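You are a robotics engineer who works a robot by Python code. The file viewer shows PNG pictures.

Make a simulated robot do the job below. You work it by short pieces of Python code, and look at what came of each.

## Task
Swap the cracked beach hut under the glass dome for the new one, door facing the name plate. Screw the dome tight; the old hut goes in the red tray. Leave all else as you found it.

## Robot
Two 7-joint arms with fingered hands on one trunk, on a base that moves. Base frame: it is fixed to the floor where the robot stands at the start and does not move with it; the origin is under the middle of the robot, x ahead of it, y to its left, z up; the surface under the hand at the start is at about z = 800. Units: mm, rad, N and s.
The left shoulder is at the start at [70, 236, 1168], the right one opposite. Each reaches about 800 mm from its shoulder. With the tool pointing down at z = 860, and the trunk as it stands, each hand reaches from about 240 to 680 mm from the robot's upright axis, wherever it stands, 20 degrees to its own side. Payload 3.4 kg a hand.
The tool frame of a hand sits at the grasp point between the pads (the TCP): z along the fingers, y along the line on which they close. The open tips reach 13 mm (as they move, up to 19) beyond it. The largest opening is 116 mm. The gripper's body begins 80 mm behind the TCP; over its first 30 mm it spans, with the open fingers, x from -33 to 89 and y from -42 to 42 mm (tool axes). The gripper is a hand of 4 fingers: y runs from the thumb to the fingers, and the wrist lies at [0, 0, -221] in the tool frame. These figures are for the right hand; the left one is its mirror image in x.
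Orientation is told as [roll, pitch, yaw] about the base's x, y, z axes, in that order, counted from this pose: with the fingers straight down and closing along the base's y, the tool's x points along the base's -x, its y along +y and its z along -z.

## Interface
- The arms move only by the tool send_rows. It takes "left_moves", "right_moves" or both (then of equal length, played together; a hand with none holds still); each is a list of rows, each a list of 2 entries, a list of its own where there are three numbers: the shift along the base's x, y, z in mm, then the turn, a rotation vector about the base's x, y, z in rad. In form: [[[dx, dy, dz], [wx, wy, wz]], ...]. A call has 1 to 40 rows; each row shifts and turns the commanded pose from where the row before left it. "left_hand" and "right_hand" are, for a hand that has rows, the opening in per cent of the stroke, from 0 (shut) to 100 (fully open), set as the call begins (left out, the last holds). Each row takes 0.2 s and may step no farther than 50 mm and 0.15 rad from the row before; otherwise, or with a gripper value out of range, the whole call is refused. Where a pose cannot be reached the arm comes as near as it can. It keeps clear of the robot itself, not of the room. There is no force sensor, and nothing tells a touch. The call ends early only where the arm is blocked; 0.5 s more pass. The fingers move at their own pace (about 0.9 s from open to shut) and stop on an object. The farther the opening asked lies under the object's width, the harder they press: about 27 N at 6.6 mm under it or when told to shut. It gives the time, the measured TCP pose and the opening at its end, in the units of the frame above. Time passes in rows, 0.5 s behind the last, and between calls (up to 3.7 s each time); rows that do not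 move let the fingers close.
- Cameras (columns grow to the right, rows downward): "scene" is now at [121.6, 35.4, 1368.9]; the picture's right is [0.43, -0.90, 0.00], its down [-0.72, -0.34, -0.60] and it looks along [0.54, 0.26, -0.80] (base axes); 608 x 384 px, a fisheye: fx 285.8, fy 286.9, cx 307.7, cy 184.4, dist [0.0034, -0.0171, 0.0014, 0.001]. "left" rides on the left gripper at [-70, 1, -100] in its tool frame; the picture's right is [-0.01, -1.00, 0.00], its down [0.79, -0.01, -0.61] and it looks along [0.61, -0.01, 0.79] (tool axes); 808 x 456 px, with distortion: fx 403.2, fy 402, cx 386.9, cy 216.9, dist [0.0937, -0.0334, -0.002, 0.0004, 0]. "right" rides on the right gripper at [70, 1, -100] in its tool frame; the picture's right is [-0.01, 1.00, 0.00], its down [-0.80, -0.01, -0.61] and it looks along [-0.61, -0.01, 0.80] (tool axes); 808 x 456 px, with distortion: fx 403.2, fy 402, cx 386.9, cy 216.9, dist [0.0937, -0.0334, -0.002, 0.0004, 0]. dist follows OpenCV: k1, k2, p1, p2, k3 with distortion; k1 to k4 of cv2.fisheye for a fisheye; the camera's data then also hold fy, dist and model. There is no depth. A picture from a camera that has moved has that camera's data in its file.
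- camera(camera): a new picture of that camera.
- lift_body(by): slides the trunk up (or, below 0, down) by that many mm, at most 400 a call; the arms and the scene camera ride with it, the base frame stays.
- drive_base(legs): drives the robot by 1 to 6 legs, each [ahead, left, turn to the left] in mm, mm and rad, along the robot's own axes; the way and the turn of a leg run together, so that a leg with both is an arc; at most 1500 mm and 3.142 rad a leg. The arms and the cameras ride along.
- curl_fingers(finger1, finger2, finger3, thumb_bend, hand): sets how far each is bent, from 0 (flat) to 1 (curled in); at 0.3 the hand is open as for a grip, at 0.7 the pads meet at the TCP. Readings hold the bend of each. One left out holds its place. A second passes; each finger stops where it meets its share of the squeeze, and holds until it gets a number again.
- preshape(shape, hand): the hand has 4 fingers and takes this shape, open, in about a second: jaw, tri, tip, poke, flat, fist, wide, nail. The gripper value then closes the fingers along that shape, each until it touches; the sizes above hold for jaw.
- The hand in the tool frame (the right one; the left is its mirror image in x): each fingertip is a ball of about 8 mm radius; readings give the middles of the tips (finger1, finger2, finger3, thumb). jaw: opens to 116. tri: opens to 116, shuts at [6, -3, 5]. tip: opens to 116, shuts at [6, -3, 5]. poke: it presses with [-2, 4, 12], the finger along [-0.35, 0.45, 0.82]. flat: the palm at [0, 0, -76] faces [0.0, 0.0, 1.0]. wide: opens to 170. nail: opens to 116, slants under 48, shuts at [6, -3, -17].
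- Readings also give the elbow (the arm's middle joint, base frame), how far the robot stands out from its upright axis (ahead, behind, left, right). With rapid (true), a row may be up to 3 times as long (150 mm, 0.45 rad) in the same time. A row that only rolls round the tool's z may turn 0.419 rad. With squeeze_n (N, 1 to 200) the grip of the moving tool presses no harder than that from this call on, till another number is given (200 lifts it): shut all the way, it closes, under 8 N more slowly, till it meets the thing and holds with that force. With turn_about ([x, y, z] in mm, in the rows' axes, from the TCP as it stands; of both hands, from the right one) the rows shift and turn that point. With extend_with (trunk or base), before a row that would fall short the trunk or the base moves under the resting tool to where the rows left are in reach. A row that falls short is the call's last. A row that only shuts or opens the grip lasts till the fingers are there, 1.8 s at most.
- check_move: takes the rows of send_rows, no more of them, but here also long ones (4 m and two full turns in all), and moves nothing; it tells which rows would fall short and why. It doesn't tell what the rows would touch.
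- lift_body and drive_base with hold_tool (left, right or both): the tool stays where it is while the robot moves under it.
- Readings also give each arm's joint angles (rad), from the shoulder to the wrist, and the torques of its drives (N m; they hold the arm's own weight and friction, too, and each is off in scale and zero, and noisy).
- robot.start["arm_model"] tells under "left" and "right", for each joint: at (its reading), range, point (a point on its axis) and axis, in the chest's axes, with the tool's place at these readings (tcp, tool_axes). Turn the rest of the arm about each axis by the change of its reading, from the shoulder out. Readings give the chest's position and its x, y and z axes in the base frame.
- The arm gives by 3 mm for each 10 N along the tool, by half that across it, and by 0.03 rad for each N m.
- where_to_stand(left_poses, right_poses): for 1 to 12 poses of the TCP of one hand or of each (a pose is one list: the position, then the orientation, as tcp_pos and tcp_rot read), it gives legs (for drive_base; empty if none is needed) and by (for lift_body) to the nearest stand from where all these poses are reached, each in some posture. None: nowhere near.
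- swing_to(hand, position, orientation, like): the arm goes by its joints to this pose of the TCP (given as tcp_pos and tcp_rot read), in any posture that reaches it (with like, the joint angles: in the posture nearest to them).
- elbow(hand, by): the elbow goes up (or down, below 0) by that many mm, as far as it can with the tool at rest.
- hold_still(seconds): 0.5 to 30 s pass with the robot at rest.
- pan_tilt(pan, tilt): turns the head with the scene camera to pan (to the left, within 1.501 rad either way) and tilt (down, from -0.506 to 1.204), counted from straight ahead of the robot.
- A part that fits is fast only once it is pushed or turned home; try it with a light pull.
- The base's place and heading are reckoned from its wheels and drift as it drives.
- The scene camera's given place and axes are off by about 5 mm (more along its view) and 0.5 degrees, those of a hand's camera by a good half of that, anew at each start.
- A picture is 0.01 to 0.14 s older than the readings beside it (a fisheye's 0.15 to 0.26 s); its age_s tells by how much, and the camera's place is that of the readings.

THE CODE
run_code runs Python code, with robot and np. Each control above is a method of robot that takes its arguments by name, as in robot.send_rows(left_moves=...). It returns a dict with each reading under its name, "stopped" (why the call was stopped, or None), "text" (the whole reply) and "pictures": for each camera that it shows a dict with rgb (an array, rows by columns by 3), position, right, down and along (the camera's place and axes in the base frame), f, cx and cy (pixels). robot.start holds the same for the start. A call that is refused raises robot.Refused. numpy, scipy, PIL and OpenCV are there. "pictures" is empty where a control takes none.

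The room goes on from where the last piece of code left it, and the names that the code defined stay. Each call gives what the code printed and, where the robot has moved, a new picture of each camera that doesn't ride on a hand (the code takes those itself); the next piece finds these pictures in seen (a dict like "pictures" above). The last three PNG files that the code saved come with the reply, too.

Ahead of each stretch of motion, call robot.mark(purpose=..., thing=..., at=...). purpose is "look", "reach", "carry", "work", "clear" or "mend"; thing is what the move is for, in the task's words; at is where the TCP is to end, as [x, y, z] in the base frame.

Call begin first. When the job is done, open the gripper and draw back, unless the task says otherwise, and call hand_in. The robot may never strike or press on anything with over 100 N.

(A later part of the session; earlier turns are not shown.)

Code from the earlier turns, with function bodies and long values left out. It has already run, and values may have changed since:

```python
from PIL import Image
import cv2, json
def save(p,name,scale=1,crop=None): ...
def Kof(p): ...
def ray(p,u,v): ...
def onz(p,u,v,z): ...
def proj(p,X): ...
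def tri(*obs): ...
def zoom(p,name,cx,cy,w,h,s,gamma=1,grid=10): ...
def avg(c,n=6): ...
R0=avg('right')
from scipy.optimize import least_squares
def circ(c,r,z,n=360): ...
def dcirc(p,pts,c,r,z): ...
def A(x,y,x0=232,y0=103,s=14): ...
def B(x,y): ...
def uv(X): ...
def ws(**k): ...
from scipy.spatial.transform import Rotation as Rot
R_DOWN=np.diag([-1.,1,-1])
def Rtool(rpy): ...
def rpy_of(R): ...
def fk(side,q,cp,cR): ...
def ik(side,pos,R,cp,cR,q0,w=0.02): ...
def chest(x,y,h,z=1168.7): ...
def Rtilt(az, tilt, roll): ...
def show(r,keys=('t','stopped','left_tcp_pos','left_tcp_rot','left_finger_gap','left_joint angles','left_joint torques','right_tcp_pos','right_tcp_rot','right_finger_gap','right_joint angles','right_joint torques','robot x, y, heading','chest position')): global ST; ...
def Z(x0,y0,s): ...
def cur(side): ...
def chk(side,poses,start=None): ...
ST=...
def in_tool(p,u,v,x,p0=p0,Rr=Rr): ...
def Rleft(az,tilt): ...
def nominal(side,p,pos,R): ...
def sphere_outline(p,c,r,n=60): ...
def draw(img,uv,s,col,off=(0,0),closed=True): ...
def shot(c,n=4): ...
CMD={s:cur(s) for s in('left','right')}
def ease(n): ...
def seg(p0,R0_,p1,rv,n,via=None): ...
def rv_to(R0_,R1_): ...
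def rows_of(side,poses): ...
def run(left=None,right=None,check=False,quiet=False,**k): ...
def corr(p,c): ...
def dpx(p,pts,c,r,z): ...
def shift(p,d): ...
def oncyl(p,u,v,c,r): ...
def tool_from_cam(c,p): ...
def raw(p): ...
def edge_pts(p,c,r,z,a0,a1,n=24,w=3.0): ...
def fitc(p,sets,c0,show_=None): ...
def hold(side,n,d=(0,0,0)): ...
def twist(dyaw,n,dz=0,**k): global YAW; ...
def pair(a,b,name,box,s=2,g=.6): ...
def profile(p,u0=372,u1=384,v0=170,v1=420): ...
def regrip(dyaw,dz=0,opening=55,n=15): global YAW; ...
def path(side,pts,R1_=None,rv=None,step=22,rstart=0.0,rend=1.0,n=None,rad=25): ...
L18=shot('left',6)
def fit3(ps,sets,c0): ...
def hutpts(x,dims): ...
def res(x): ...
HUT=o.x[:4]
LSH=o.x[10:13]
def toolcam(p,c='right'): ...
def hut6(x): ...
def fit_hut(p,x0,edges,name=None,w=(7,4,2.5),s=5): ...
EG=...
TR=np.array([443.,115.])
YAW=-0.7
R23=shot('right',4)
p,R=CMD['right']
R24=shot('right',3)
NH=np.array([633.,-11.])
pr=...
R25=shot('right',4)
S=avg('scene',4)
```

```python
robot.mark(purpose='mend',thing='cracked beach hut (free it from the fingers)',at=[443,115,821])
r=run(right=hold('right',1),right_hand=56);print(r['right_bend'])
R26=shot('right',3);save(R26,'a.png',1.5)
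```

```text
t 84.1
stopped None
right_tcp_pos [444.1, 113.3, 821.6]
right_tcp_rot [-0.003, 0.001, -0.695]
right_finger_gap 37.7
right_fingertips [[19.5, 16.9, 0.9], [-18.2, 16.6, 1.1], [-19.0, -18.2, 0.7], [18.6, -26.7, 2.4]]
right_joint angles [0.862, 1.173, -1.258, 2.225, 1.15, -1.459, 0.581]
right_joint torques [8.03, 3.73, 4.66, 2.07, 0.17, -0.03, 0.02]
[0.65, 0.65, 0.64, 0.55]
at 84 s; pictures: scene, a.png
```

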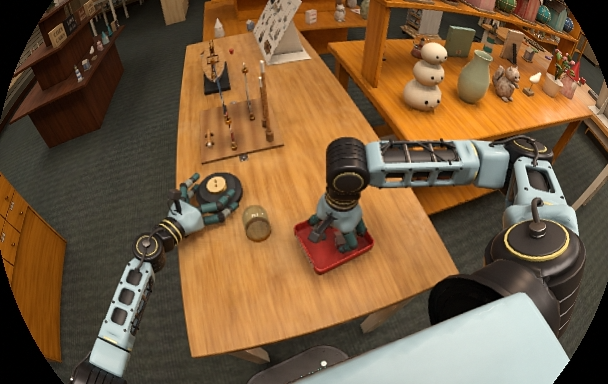

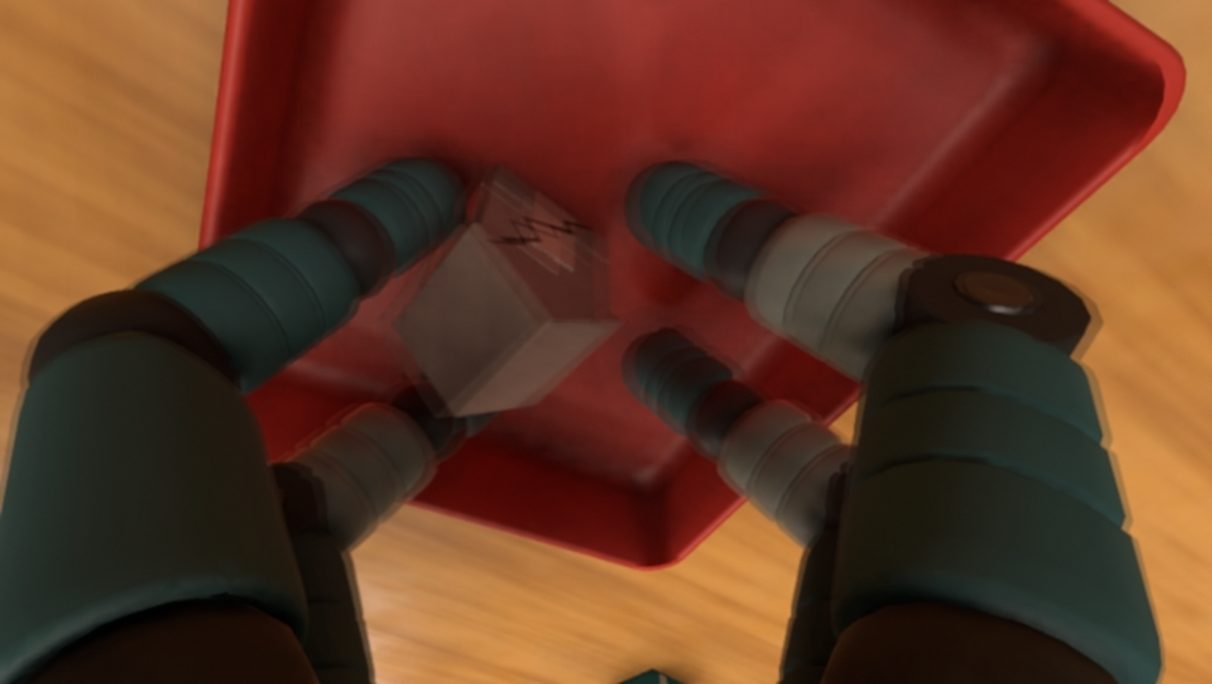

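```python
r=robot.hold_still(seconds=0.5);show(r,('t','right_tcp_pos','right_finger_gap','right_fingertips','right_bend','right_joint torques'))
R27=shot('right',2);save(R27,'a.png',1.7)
```

```text
t 84.9
right_tcp_pos [444.0, 113.3, 821.7]
right_finger_gap 64.2
right_fingertips [[19.2, 40.6, 5.1], [-19.2, 40.0, 4.6], [-18.8, -40.3, 4.4], [17.4, -41.2, 5.3]]
right_bend [0.48, 0.48, 0.48, 0.48]
right_joint torques [7.95, 4.11, 4.81, 1.96, 0.06, 0.02, 0.04]
at 85 s; pictures: scene, a.png
```

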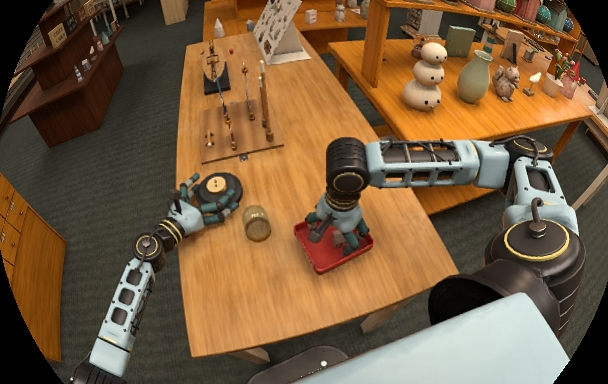

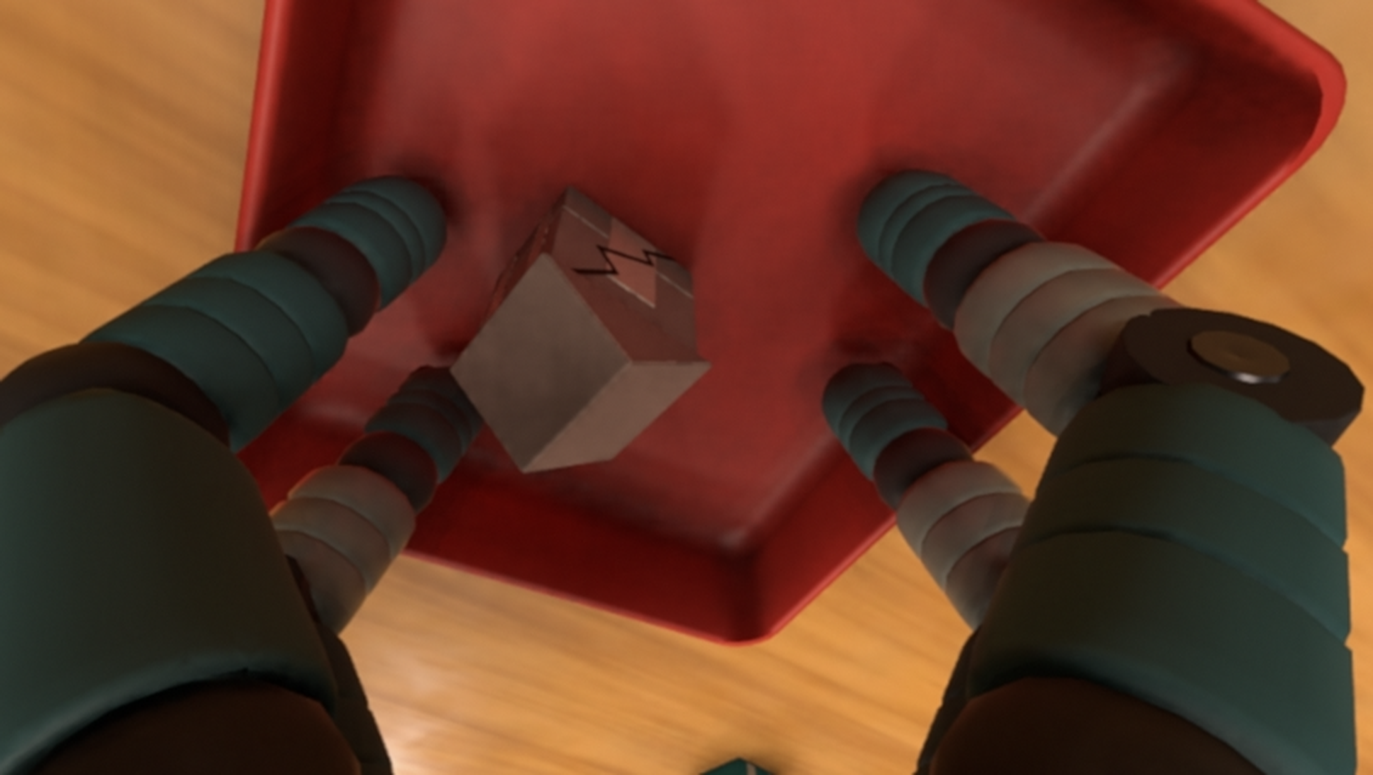

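```python
robot.mark(purpose='reach',thing='new beach hut',at=[634,-30,868])
pr=path('right',[(441,112.5,880),(NH[0]+1,NH[1]-19,885),(NH[0]+1,NH[1]-19,868)],rv=[0,0,-1.52-YAW],rstart=0.22,rend=0.95,step=24,rad=22)
r=run(right=pr);YAW=-1.52
R28=shot('right',6);save(R28,'a.png',1.7)
print(tool_from_cam('right',R28)[0])
```

```text
t 88.5
stopped None
right_tcp_pos [636.3, -31.5, 868.9]
right_tcp_rot [-0.002, 0.001, -1.511]
right_finger_gap 64.3
right_fingertips [[19.2, 40.6, 5.1], [-19.2, 40.0, 4.6], [-18.8, -40.3, 4.4], [17.4, -41.2, 5.3]]
right_joint angles [0.976, 1.262, -1.073, 1.545, 1.4, -1.494, 0.609]
right_joint torques [9.35, 5.66, 5.69, 1.28, 0.09, 0.05, 0.08]
[635.57726493 -31.23959113 869.06714737]
at 89 s; pictures: scene, a.png
```

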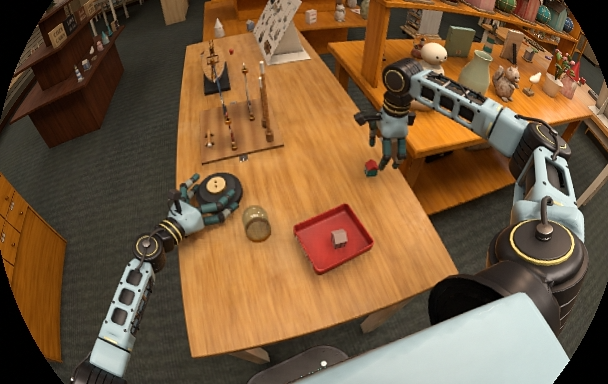

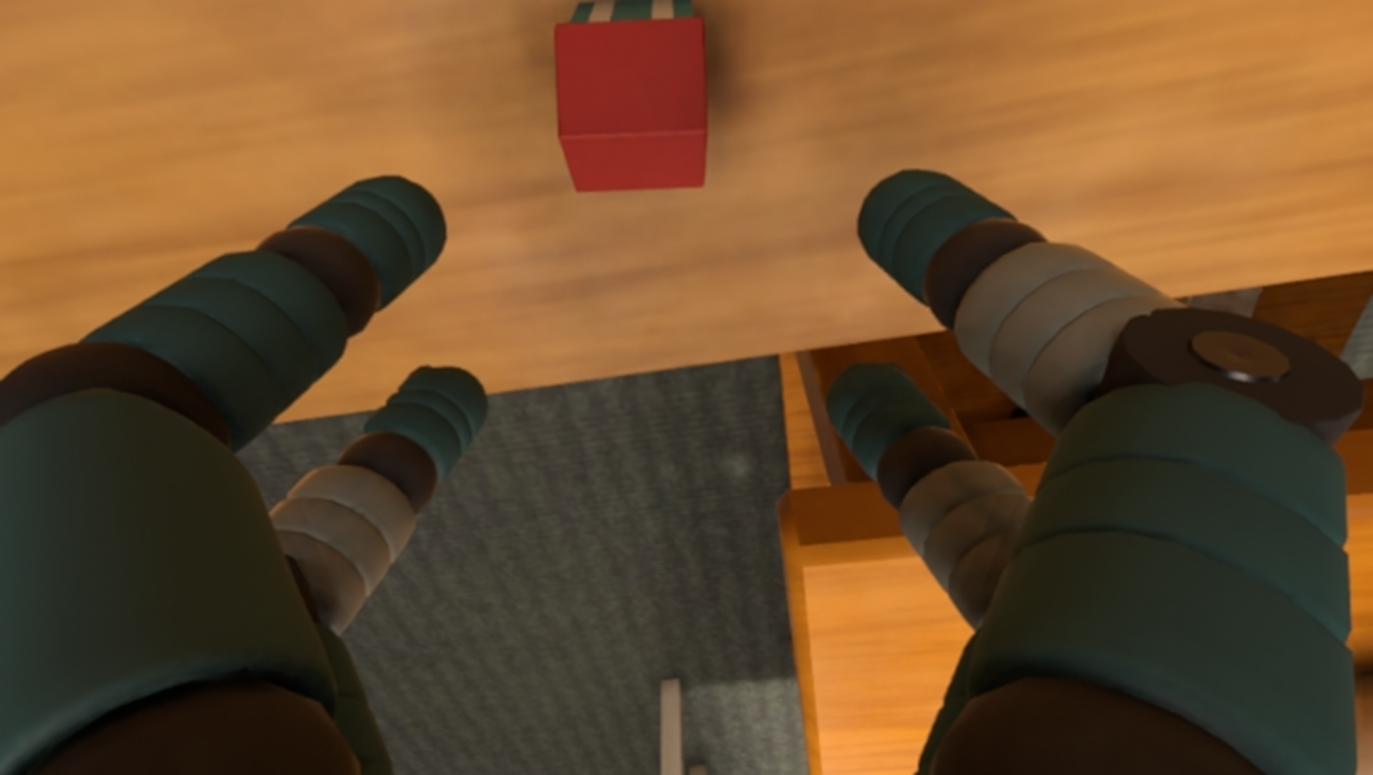

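```python
EG2=[('eFL','eBL'),('eFR','eBR'),('rF','eFL'),('rB','eBL'),('rF','eFR'),('rB','eBR'),('rF','rB')]
T=toolcam(R28)
print(proj(T,list(hut6(np.array([-19,-4,-69,np.pi/2+.03])).values())).round())
x28,e=fit_hut(T,[-19,-4,-69,np.pi/2+.03],EG2,'a.png',w=(10,5,2.5));print(x28.round(3),e,CMD['right'][0])
print(zoom(R0,'b.png',277,263,80,70,10,0.7))
```

```text
[[412. 100.]
 [403.  21.]
 [411.  35.]
 [404.  95.]
 [411. 129.]
 [328. 103.]
 [339.  23.]
 [326.  39.]
 [347.  97.]
 [338. 132.]]
[-20.416  -2.924 -67.118   1.62 ] 1.22 [634. -30. 868.]
(237, 228)
at 89 s; pictures: a.png, b.png
```

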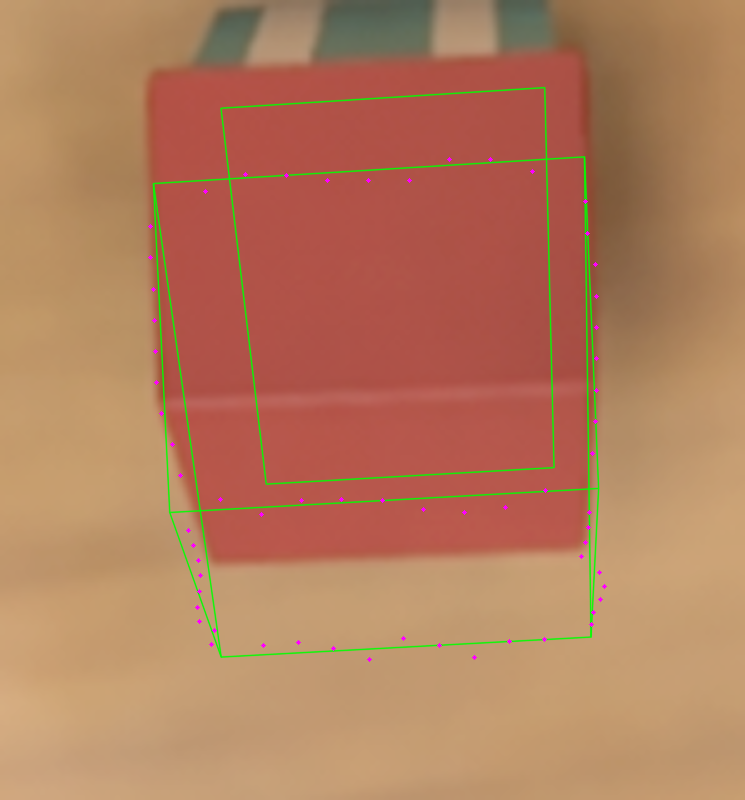

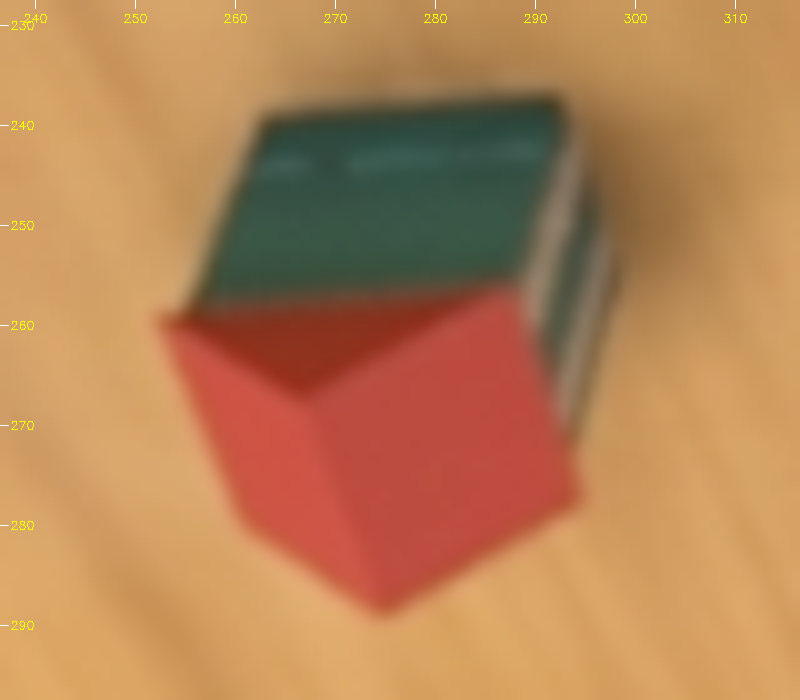

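```python
x28,e=fit_hut(T,[-26.5,-3,-68,np.pi/2+.035],EG2,'a.png',w=(5,3,2.5));print(x28.round(3),e,CMD['right'][0])
pc,Rc=CMD['right'];Rz=Rc@R_DOWN.T
print('hut in command frame',(pc+Rz@x28[:3]).round(1),'door az',YAW+x28[3])
```

```text
[-26.205  -3.257 -69.693   1.618] 0.27 [634. -30. 868.]
hut in command frame [629.4  -4.  798.3] door az 0.09812799256961124
at 89 s; pictures: a.png
```

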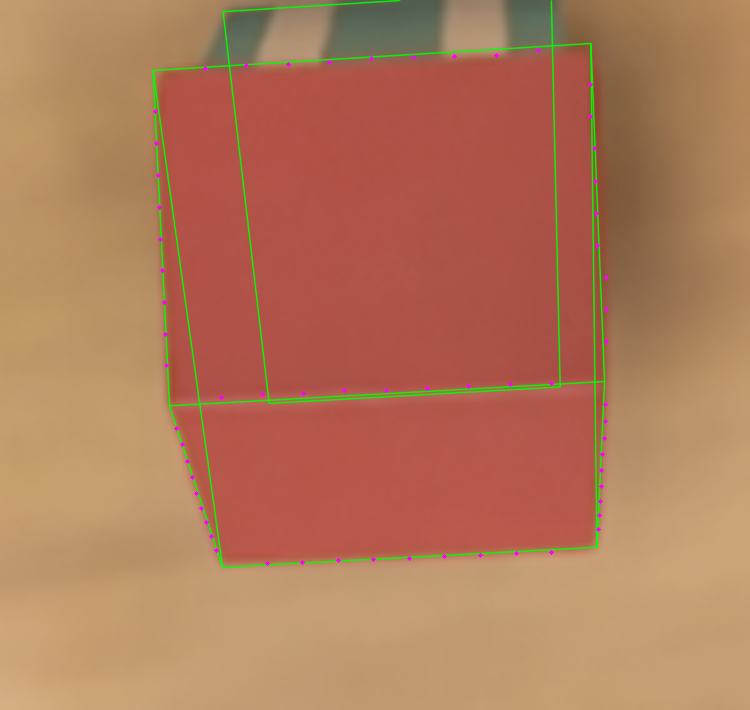

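```python
Y2=-1.473
tgt=np.array([629.4,-4.0])+19*np.array([np.cos(Y2),np.sin(Y2)])
robot.mark(purpose='reach',thing='new beach hut',at=[631,-23,819])
p,R=CMD['right']
r=run(right=seg(p,R,np.r_[tgt,819],[0,0,Y2-YAW],6,via=np.r_[tgt,855]),right_hand=38);YAW=Y2
R29=shot('right',6);save(R29,'b.png',1.5)
T=toolcam(R29)
x29,e=fit_hut(T,[-19,0,-20.5,np.pi/2],EG+[('rF','rB')],'a.png',w=(8,4,2.5));print(x29.round(3),e,CMD['right'][0])
```

```text
t 90.4
stopped None
right_tcp_pos [631.6, -23.2, 820.6]
right_tcp_rot [0.003, -0.002, -1.471]
right_finger_gap 44.5
right_fingertips [[19.0, 30.3, 4.7], [-19.2, 30.3, 3.6], [-19.2, -29.8, 3.8], [19.7, -29.9, 3.6]]
right_joint angles [0.944, 1.225, -1.166, 1.515, 1.372, -1.368, 0.59]
right_joint torques [9.58, 6.33, 5.78, 1.24, 0.14, 0.06, 0.07]
[-18.194   1.082 -18.908   1.565] 0.35 [631.25516973 -22.90921324 819.        ]
at 90 s; pictures: scene, b.png, a.png
```

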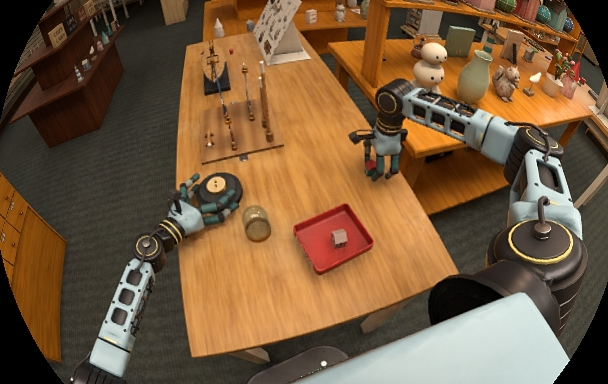

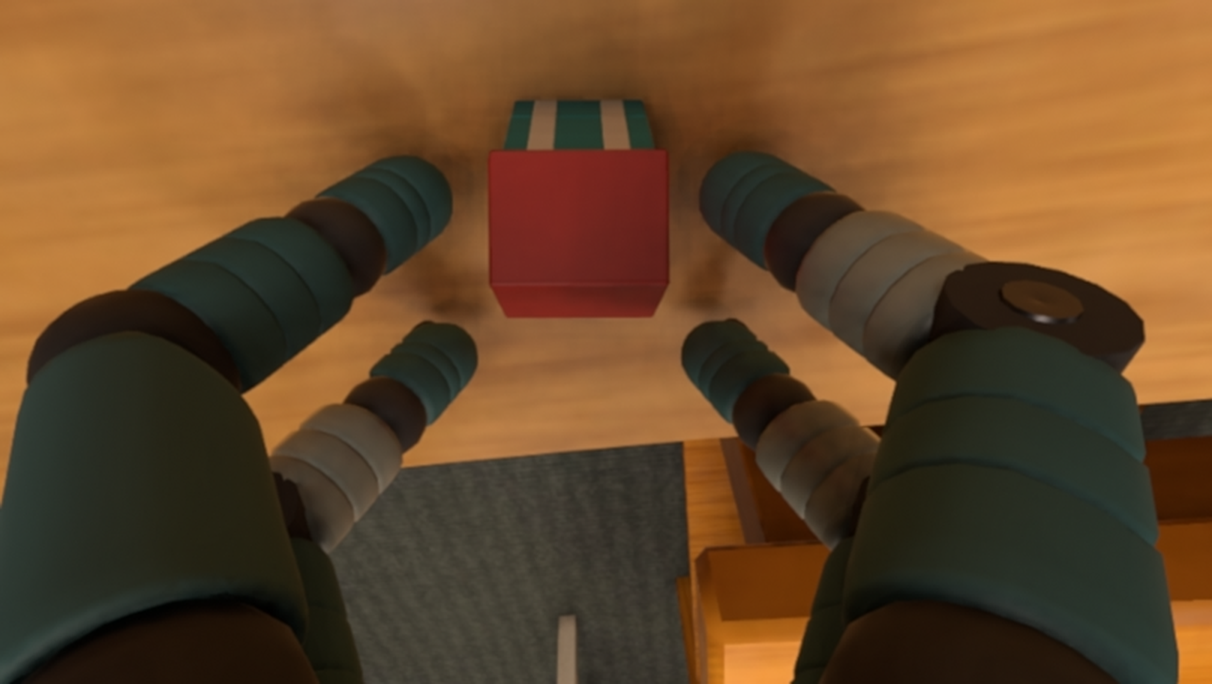

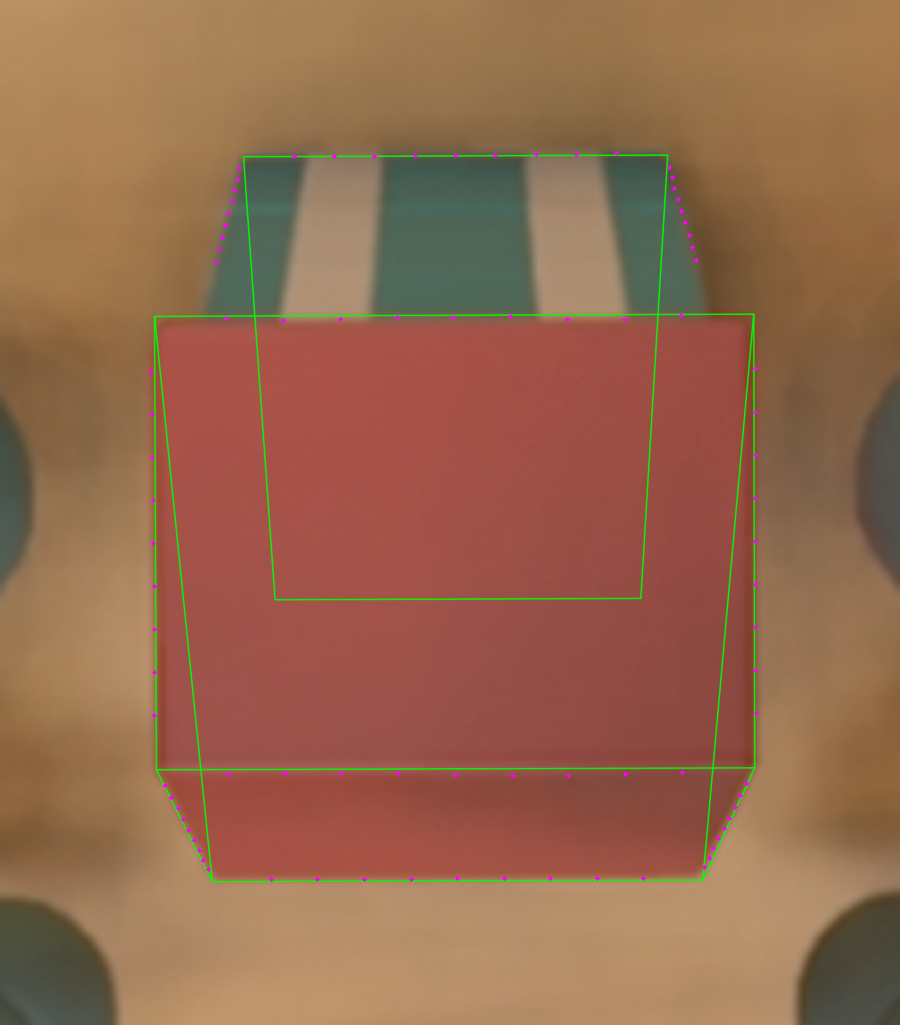

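```python
r=run(right=hold('right',2,np.r_[(CMD['right'][1]@R_DOWN.T@[0.4,0.7,0])[:2],0]),right_hand=10);print(r['right_bend'])
R30=shot('right',6);save(R30,'b.png',1.5)
EG3=[('bFL','bBL'),('eFL','eBL'),('eFR','eBR'),('rF','eFL'),('rB','eBL'),('rF','eFR'),('rB','eBR'),('bFL','up',.03,.3),('bBL','up',.03,.3),('rF','rB')]
x30,e=fit_hut(toolcam(R30),np.r_[x29,0,0],EG3,'a.png',w=(8,4,2.5));print(x30.round(3),e,CMD['right'][0])
```

```text
t 91.5
stopped None
right_tcp_pos [632.9, -24.6, 820.2]
right_tcp_rot [0.003, -0.002, -1.471]
right_finger_gap 20.6
right_fingertips [[19.3, 17.2, 4.3], [-19.0, 5.0, -1.4], [-19.0, -4.7, -0.4], [18.8, -16.2, 2.6]]
right_joint angles [0.944, 1.223, -1.166, 1.51, 1.372, -1.367, 0.586]
right_joint torques [10.15, 6.46, 5.83, 1.23, 0.13, -0.02, 0.05]
[0.64, 0.73, 0.73, 0.63]
[-18.606   0.898 -16.97    1.573  -0.031   0.012] 0.25 [631.99088116 -23.23895358 819.        ]
at 92 s; pictures: scene, b.png, a.png
```

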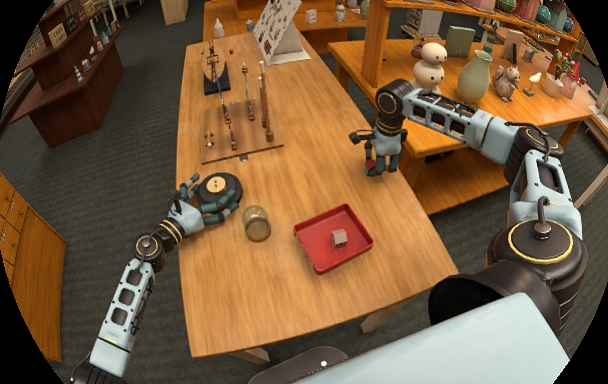

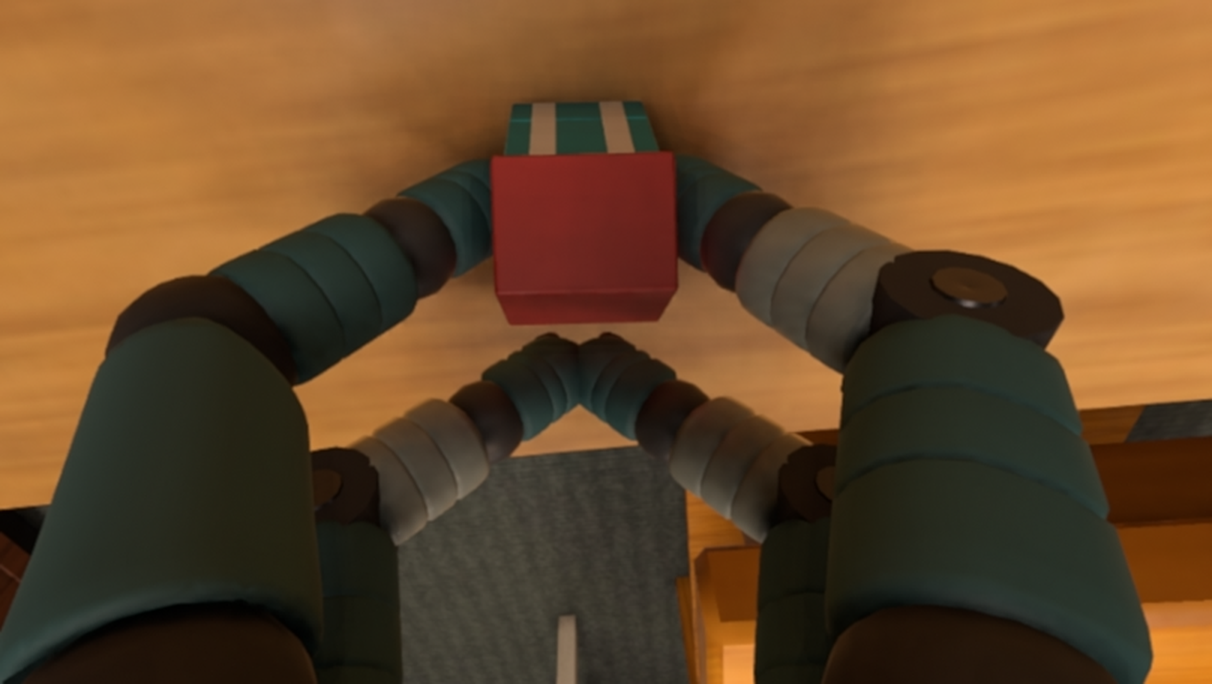

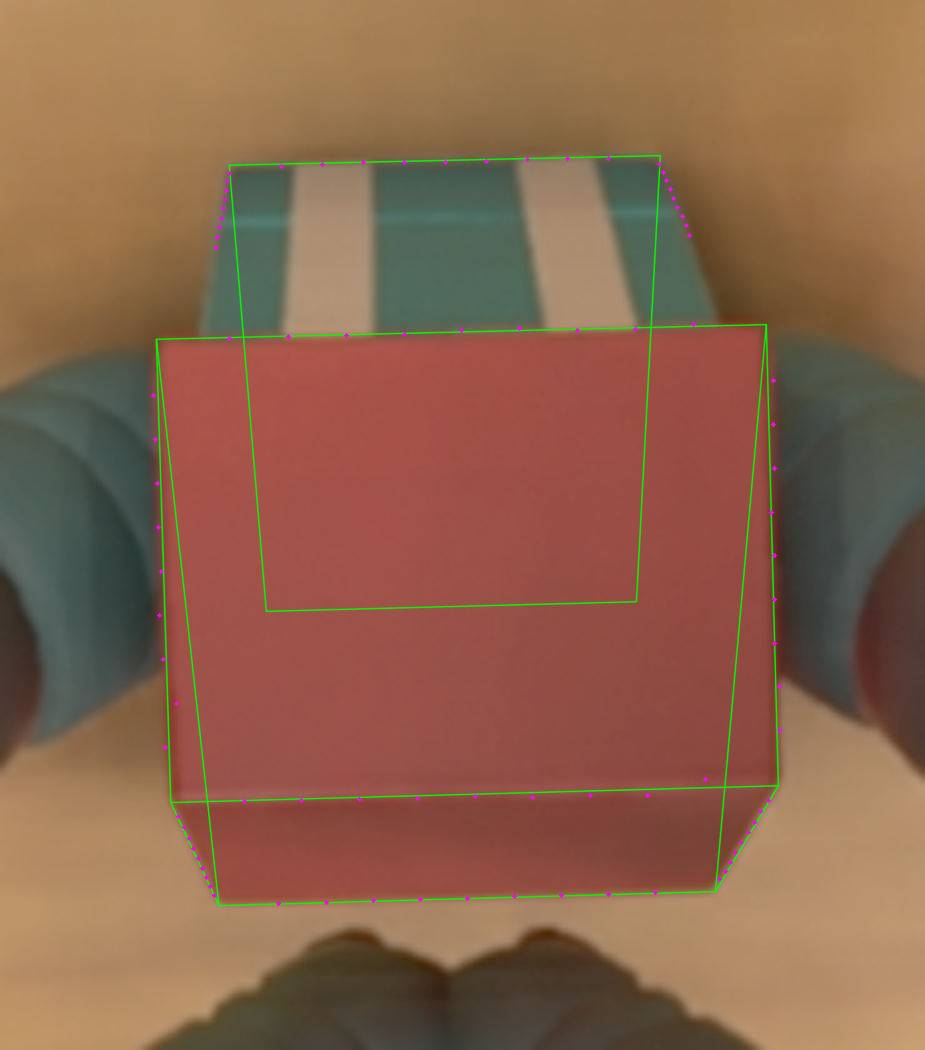

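```python
LC=shift(L18,LSH)
def lcam(p):
    q=dict(LC);q['rgb']=p['rgb'];return q
L31=lcam(shot('left',10))
print(zoom(L31,'a.png',378,160,190,150,7,0.7,10))
# background check: has the left camera itself moved?
def corr_shift(a,b,box):
    x0,y0,x1,y1=box;f=lambda p:cv2.cvtColor(p['rgb'][y0:y1,x0:x1],cv2.COLOR_RGB2GRAY).astype(np.float32)
    W=np.eye(2,3,dtype=np.float32);cv2.findTransformECC(f(a),f(b),W,cv2.MOTION_TRANSLATION,(3,100,1e-6),None,3);return W[:,2].round(2)
print('background',corr_shift(L18,L31,(60,0,290,95)),'plinth',corr_shift(L18,L31,(225,240,535,410)),'boss',corr_shift(L18,L31,(300,195,460,235)))
```

```text
(283, 85)
background [-1.7  -0.24] plinth [-0.29 -1.78] boss [ 0.37 -2.25]
at 92 s; pictures: a.png
```

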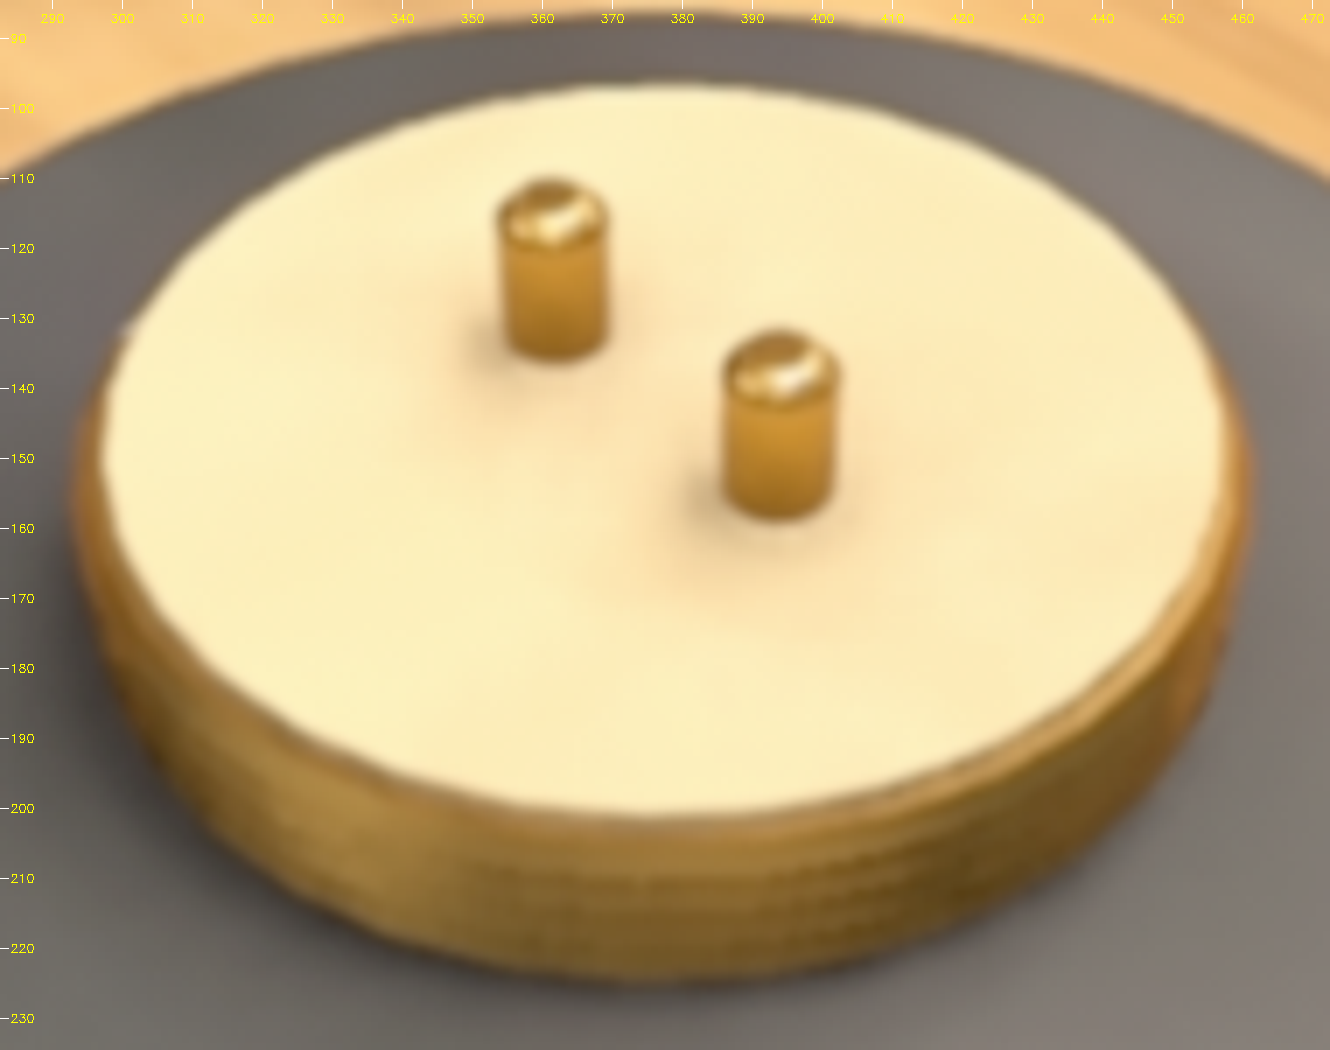

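```python
zc=Z(283,85,7);ZF=HUT[2]
def pegfit(p,pts):
    o=least_squares(lambda c:dcirc(p,pts,c,c[2],ZF),[*onz(p,*pts[2],ZF)[:2]+np.array([2,-1]),2.3]);return o.x
pa=pegfit(L31,zc([(503,330),(520,353),(556,365),(592,354),(610,330)]));pb=pegfit(L31,zc([(721,485),(738,510),(777,523),(818,511),(835,485)]))
fl=least_squares(lambda c:dcirc(L31,zc([(103,450),(140,310),(300,175),(500,100),(670,82),(860,105),(1050,185),(1190,335),(1225,460),(1160,620),(980,755),(680,816),(400,765),(190,640)]),c,c[2],ZF),[586,385,23]).x
print(pa.round(2),pb.round(2),'mid',((pa+pb)/2).round(2),'dist',np.hypot(*(pa-pb)[:2]).round(2),'az',np.arctan2(*(pa-pb)[1::-1]).round(3),'floor',fl.round(2),'old hut',HUT.round(3))
for c_,q in((pa,zc([(551,192)])[0]),(pb,zc([(780,345)])[0])):
    oo,d=ray(L31,*q);t=((c_[:2]-oo[:2])@d[:2])/(d[:2]@d[:2]);print('peg top',(oo+t*d).round(1))
# hand pose that holds the hut upright at the site
def hand_for(xh,pos,az):
    Rh=Rot.from_rotvec([xh[4],xh[5],0]).as_matrix()@Rot.from_euler('z',xh[3]).as_matrix()
    Rz=Rot.from_euler('z',az).as_matrix()@Rh.T
    return np.array(pos)-Rz@xh[:3],Rz@R_DOWN
SITE=np.array([586.3,385.8,839.5])
ph,Rh=hand_for(x30,SITE+[0,0,17],1.807);print(ph,rpy_of(Rh))
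p,R=CMD['right']
pr=path('right',[(p[0],p[1],890),(ph[0]+8,ph[1]-70,897),(ph[0],ph[1],893),ph],R1_=Rh,rstart=0.1,rend=0.9,step=26,rad=30)
run(right=pr,check=True)
```

```text
[593.62 385.79   2.42] [579.45 382.39   2.46] mid [586.53 384.09   2.44] dist 14.57 az 0.236 floor [586.58 383.97  24.86] old hut [585.996 384.318 838.871   1.811]
peg top [593.6 385.8 846.2]
peg top [579.5 382.5 846.3]
[604.52533914 388.67109244 873.66332992] [ 0.03105547 -0.01240024  0.23355478]
{'right_moves': (21, np.float64(25.1), np.float64(0.11))}
every row is in reach
right fingertips at the last pose, as now bent (base frame): [[583.0, 399.0, 871.0], [623.0, 396.0, 877.0], [625.0, 386.0, 876.0], [591.0, 367.0, 871.0]]
at 92 s; pictures: scene
```

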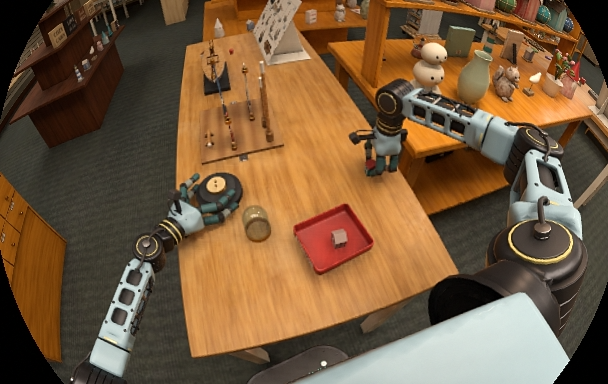

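```python
run(right=pr+[(ph+[0,0,-12],Rh),(ph+[0,0,-24],Rh),(ph+[3,3,-24],Rh)],check=True)
robot.mark(purpose='carry',thing='new beach hut',at=[604.5,388.7,857])
r=run(right=pr)
R32=shot('right',6);L32=lcam(shot('left',6));save(R32,'b.png',1.6);save(L32,'l.png',1.6)
x32,e=fit_hut(toolcam(R32),x30,EG3,'a.png',w=(5,3,2.5));print(x32.round(3),e,CMD['right'][0])
print(tool_from_cam('right',R32)[0],rpy_of(tool_from_cam('right',R32)[1]))
```

```text
{'right_moves': (24, np.float64(25.1), np.float64(0.11))}
every row is in reach
right fingertips at the last pose, as now bent (base frame): [[586.0, 402.0, 847.0], [626.0, 399.0, 853.0], [628.0, 389.0, 852.0], [594.0, 370.0, 847.0]]
t 97.1
stopped None
right_tcp_pos [605.4, 387.3, 874.7]
right_tcp_rot [0.029, -0.017, 0.239]
right_finger_gap 19.6
right_fingertips [[19.3, 17.2, 4.3], [-19.0, 5.0, -1.4], [-19.0, -4.7, -0.4], [18.8, -16.2, 2.6]]
right_joint angles [1.346, -0.019, -1.293, 0.593, 1.222, -1.503, -0.799]
right_joint torques [16.5, 0.08, 2.66, 2.17, 0.17, -0.04, 0.06]
[-18.504   0.605 -17.353   1.572  -0.023   0.013] 0.27 [604.52533914 388.67109244 873.66332992]
[604.84016198 385.65126326 874.06014617] [ 0.0290244  -0.01486653  0.23699456]
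at 97 s; pictures: scene, b.png, l.png, a.png
```

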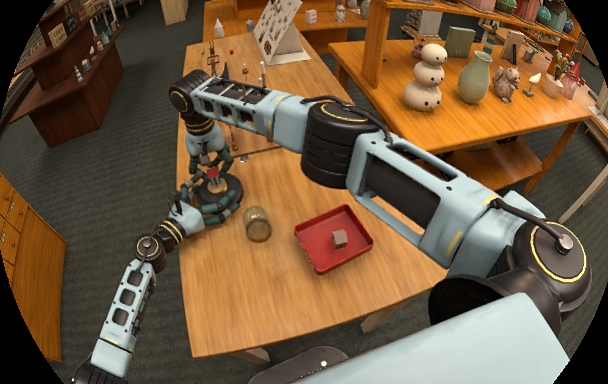

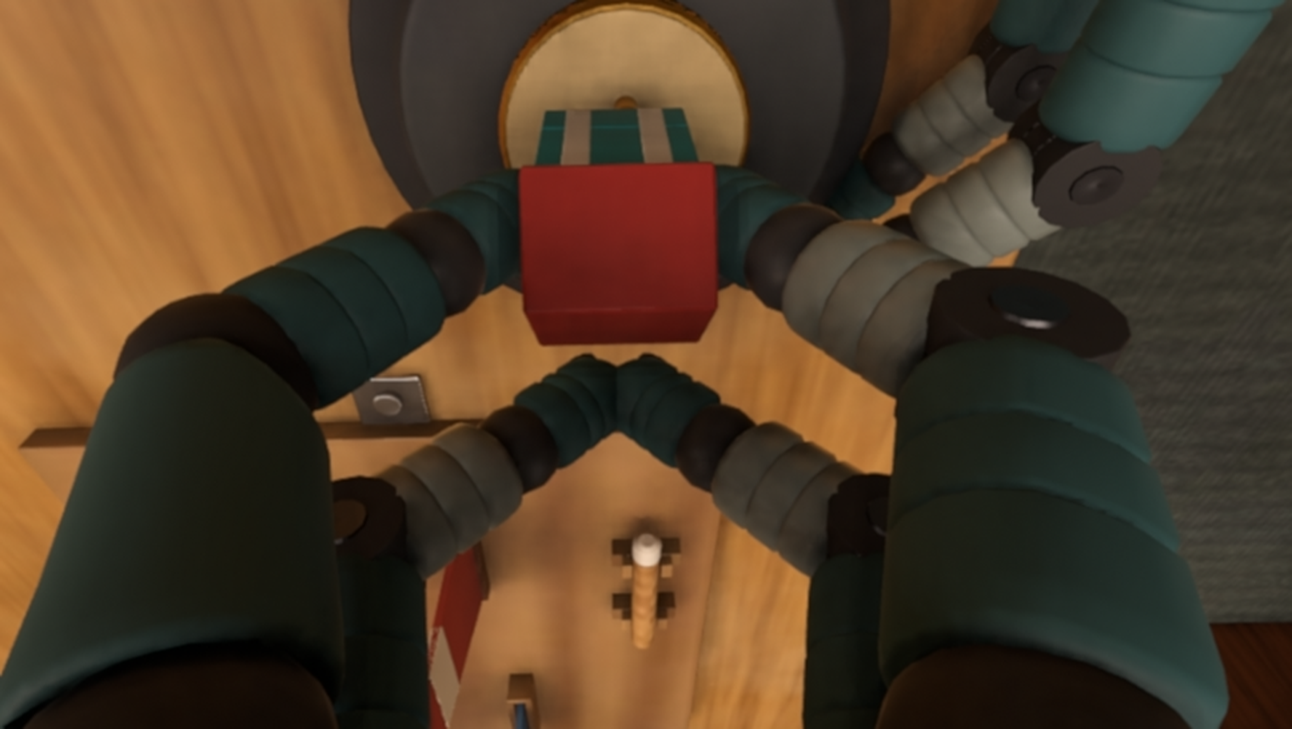

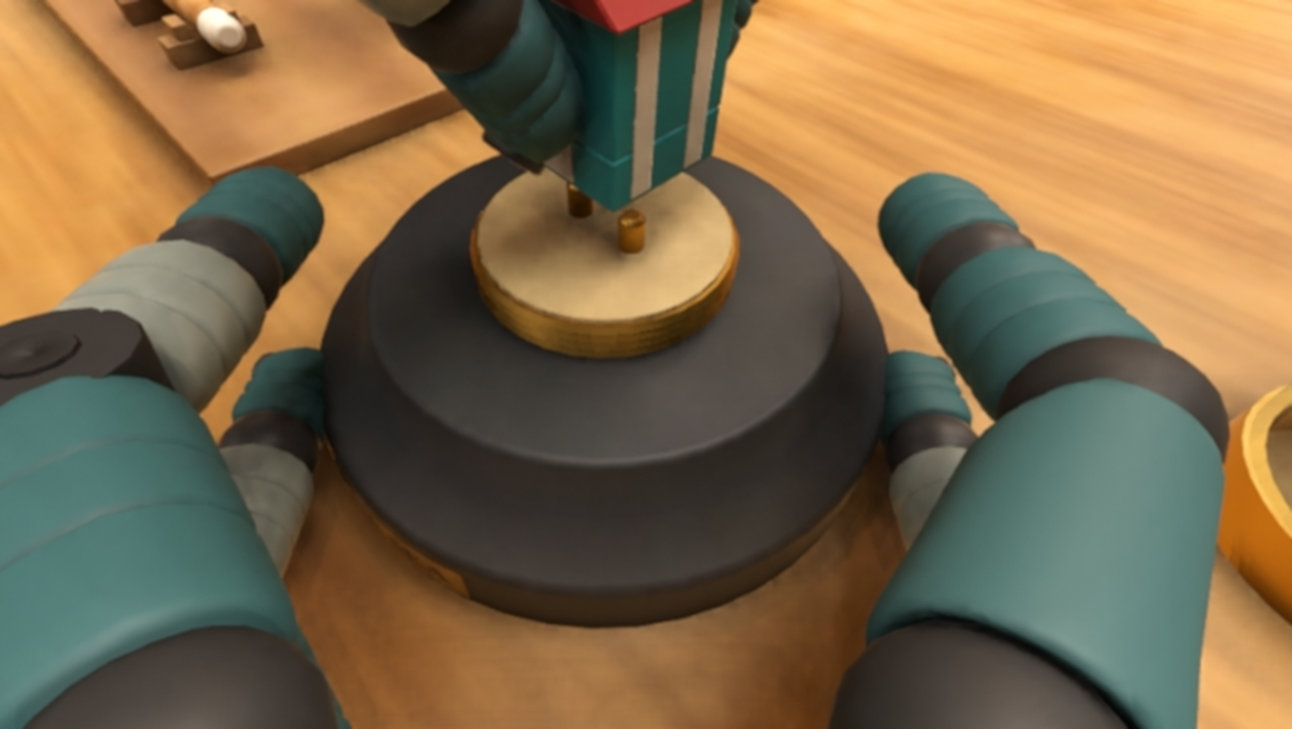

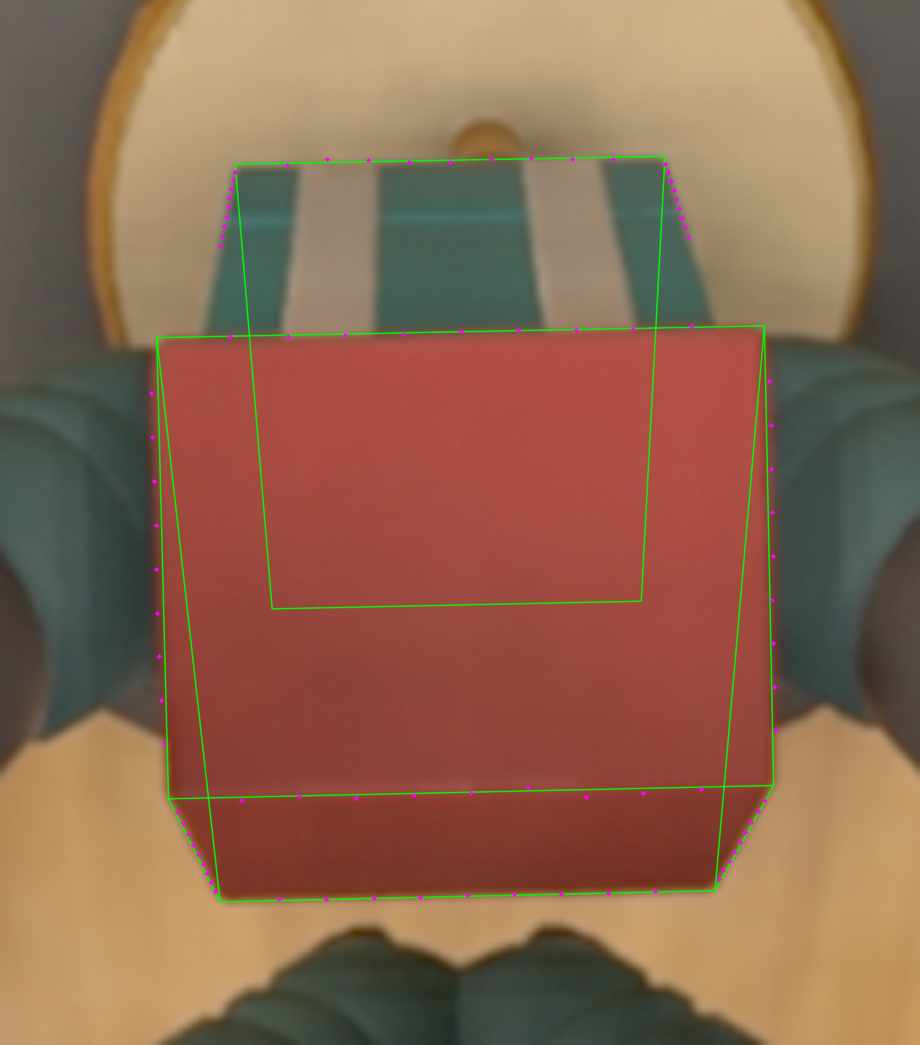

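```python
def floor_fit(p,c0,arcs,r=24.86,z=ZF,free='xy'):
    pts=[]
    for a0,a1 in arcs: pts+=edge_pts(p,c0,r,z,a0,a1,n=14,w=0.9)
    return pts
def align(Rp,Lp,xh,zguess,arcsL=((60,250),),name='a.png'):
    # left: boss centre in the fixed left-camera frame
    cL=np.array([586.58,383.97])
    for it in range(3):
        ptsL=floor_fit(Lp,cL,arcsL);cL=least_squares(lambda c:dcirc(Lp,ptsL,c,24.86,ZF),cL,loss='soft_l1',f_scale=.2).x
    # right: boss centre in the right camera's frame
    cR=None;best=None
    for dx in np.arange(-3,3.1,1):
      for dy in np.arange(-3,3.1,1):
        c0=cL+[dx,dy];pts=floor_fit(Rp,c0,((105,285),));o=least_squares(lambda c:dcirc(Rp,pts,c,24.86,ZF),c0,loss='soft_l1',f_scale=.2)
        if best is None or o.cost/len(pts)<best[0]: best=(o.cost/len(pts),o.x,pts)
    cR=best[1];print('boss left',cL.round(2),'right',cR.round(2),round(best[0],4),'radius check',least_squares(lambda c:dcirc(Rp,best[2],c,c[2],ZF),[*cR,24.8]).x.round(2))
    tp,tR=tool_from_cam('right',Rp);Rz=tR@R_DOWN.T;hp=tp+Rz@xh[:3]
    Rh=Rz@Rot.from_rotvec([xh[4],xh[5],0]).as_matrix()@Rot.from_euler('z',xh[3]).as_matrix()
    print('right: hut - boss',(hp-np.r_[cR,ZF]).round(2),'hut rpy',Rot.from_matrix(Rh).as_euler('ZYX').round(3))
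    img=cv2.resize((255*(Rp['rgb'][0:160,290:490]/255.)**.7).astype(np.uint8),None,fx=5,fy=5,interpolation=cv2.INTER_CUBIC)
    draw(img,proj(Rp,circ(cR,24.86,ZF)),5,(0,255,0),(290,0));draw(img,proj(Rp,circ(cR-7.28*np.array([np.cos(.236),np.sin(.236)]),2.44,ZF)),5,(0,0,255),(290,0))
    Image.fromarray(img).save('b.png')
    return cL,cR,hp
cL,cR,hp=align(R32,L32,x32,17)
print(zoom(L32,'a.png',378,85,180,170,6,0.7,10))
```

```text
boss left [586.65 383.7 ] right [583.57 382.63] 0.0139 radius check [583.57 382.59  24.85]
right: hut - boss [ 3.27 -0.18 17.59] hut rpy [ 1.809 -0.006 -0.002]
(288, 0)
at 97 s; pictures: b.png, a.png
```

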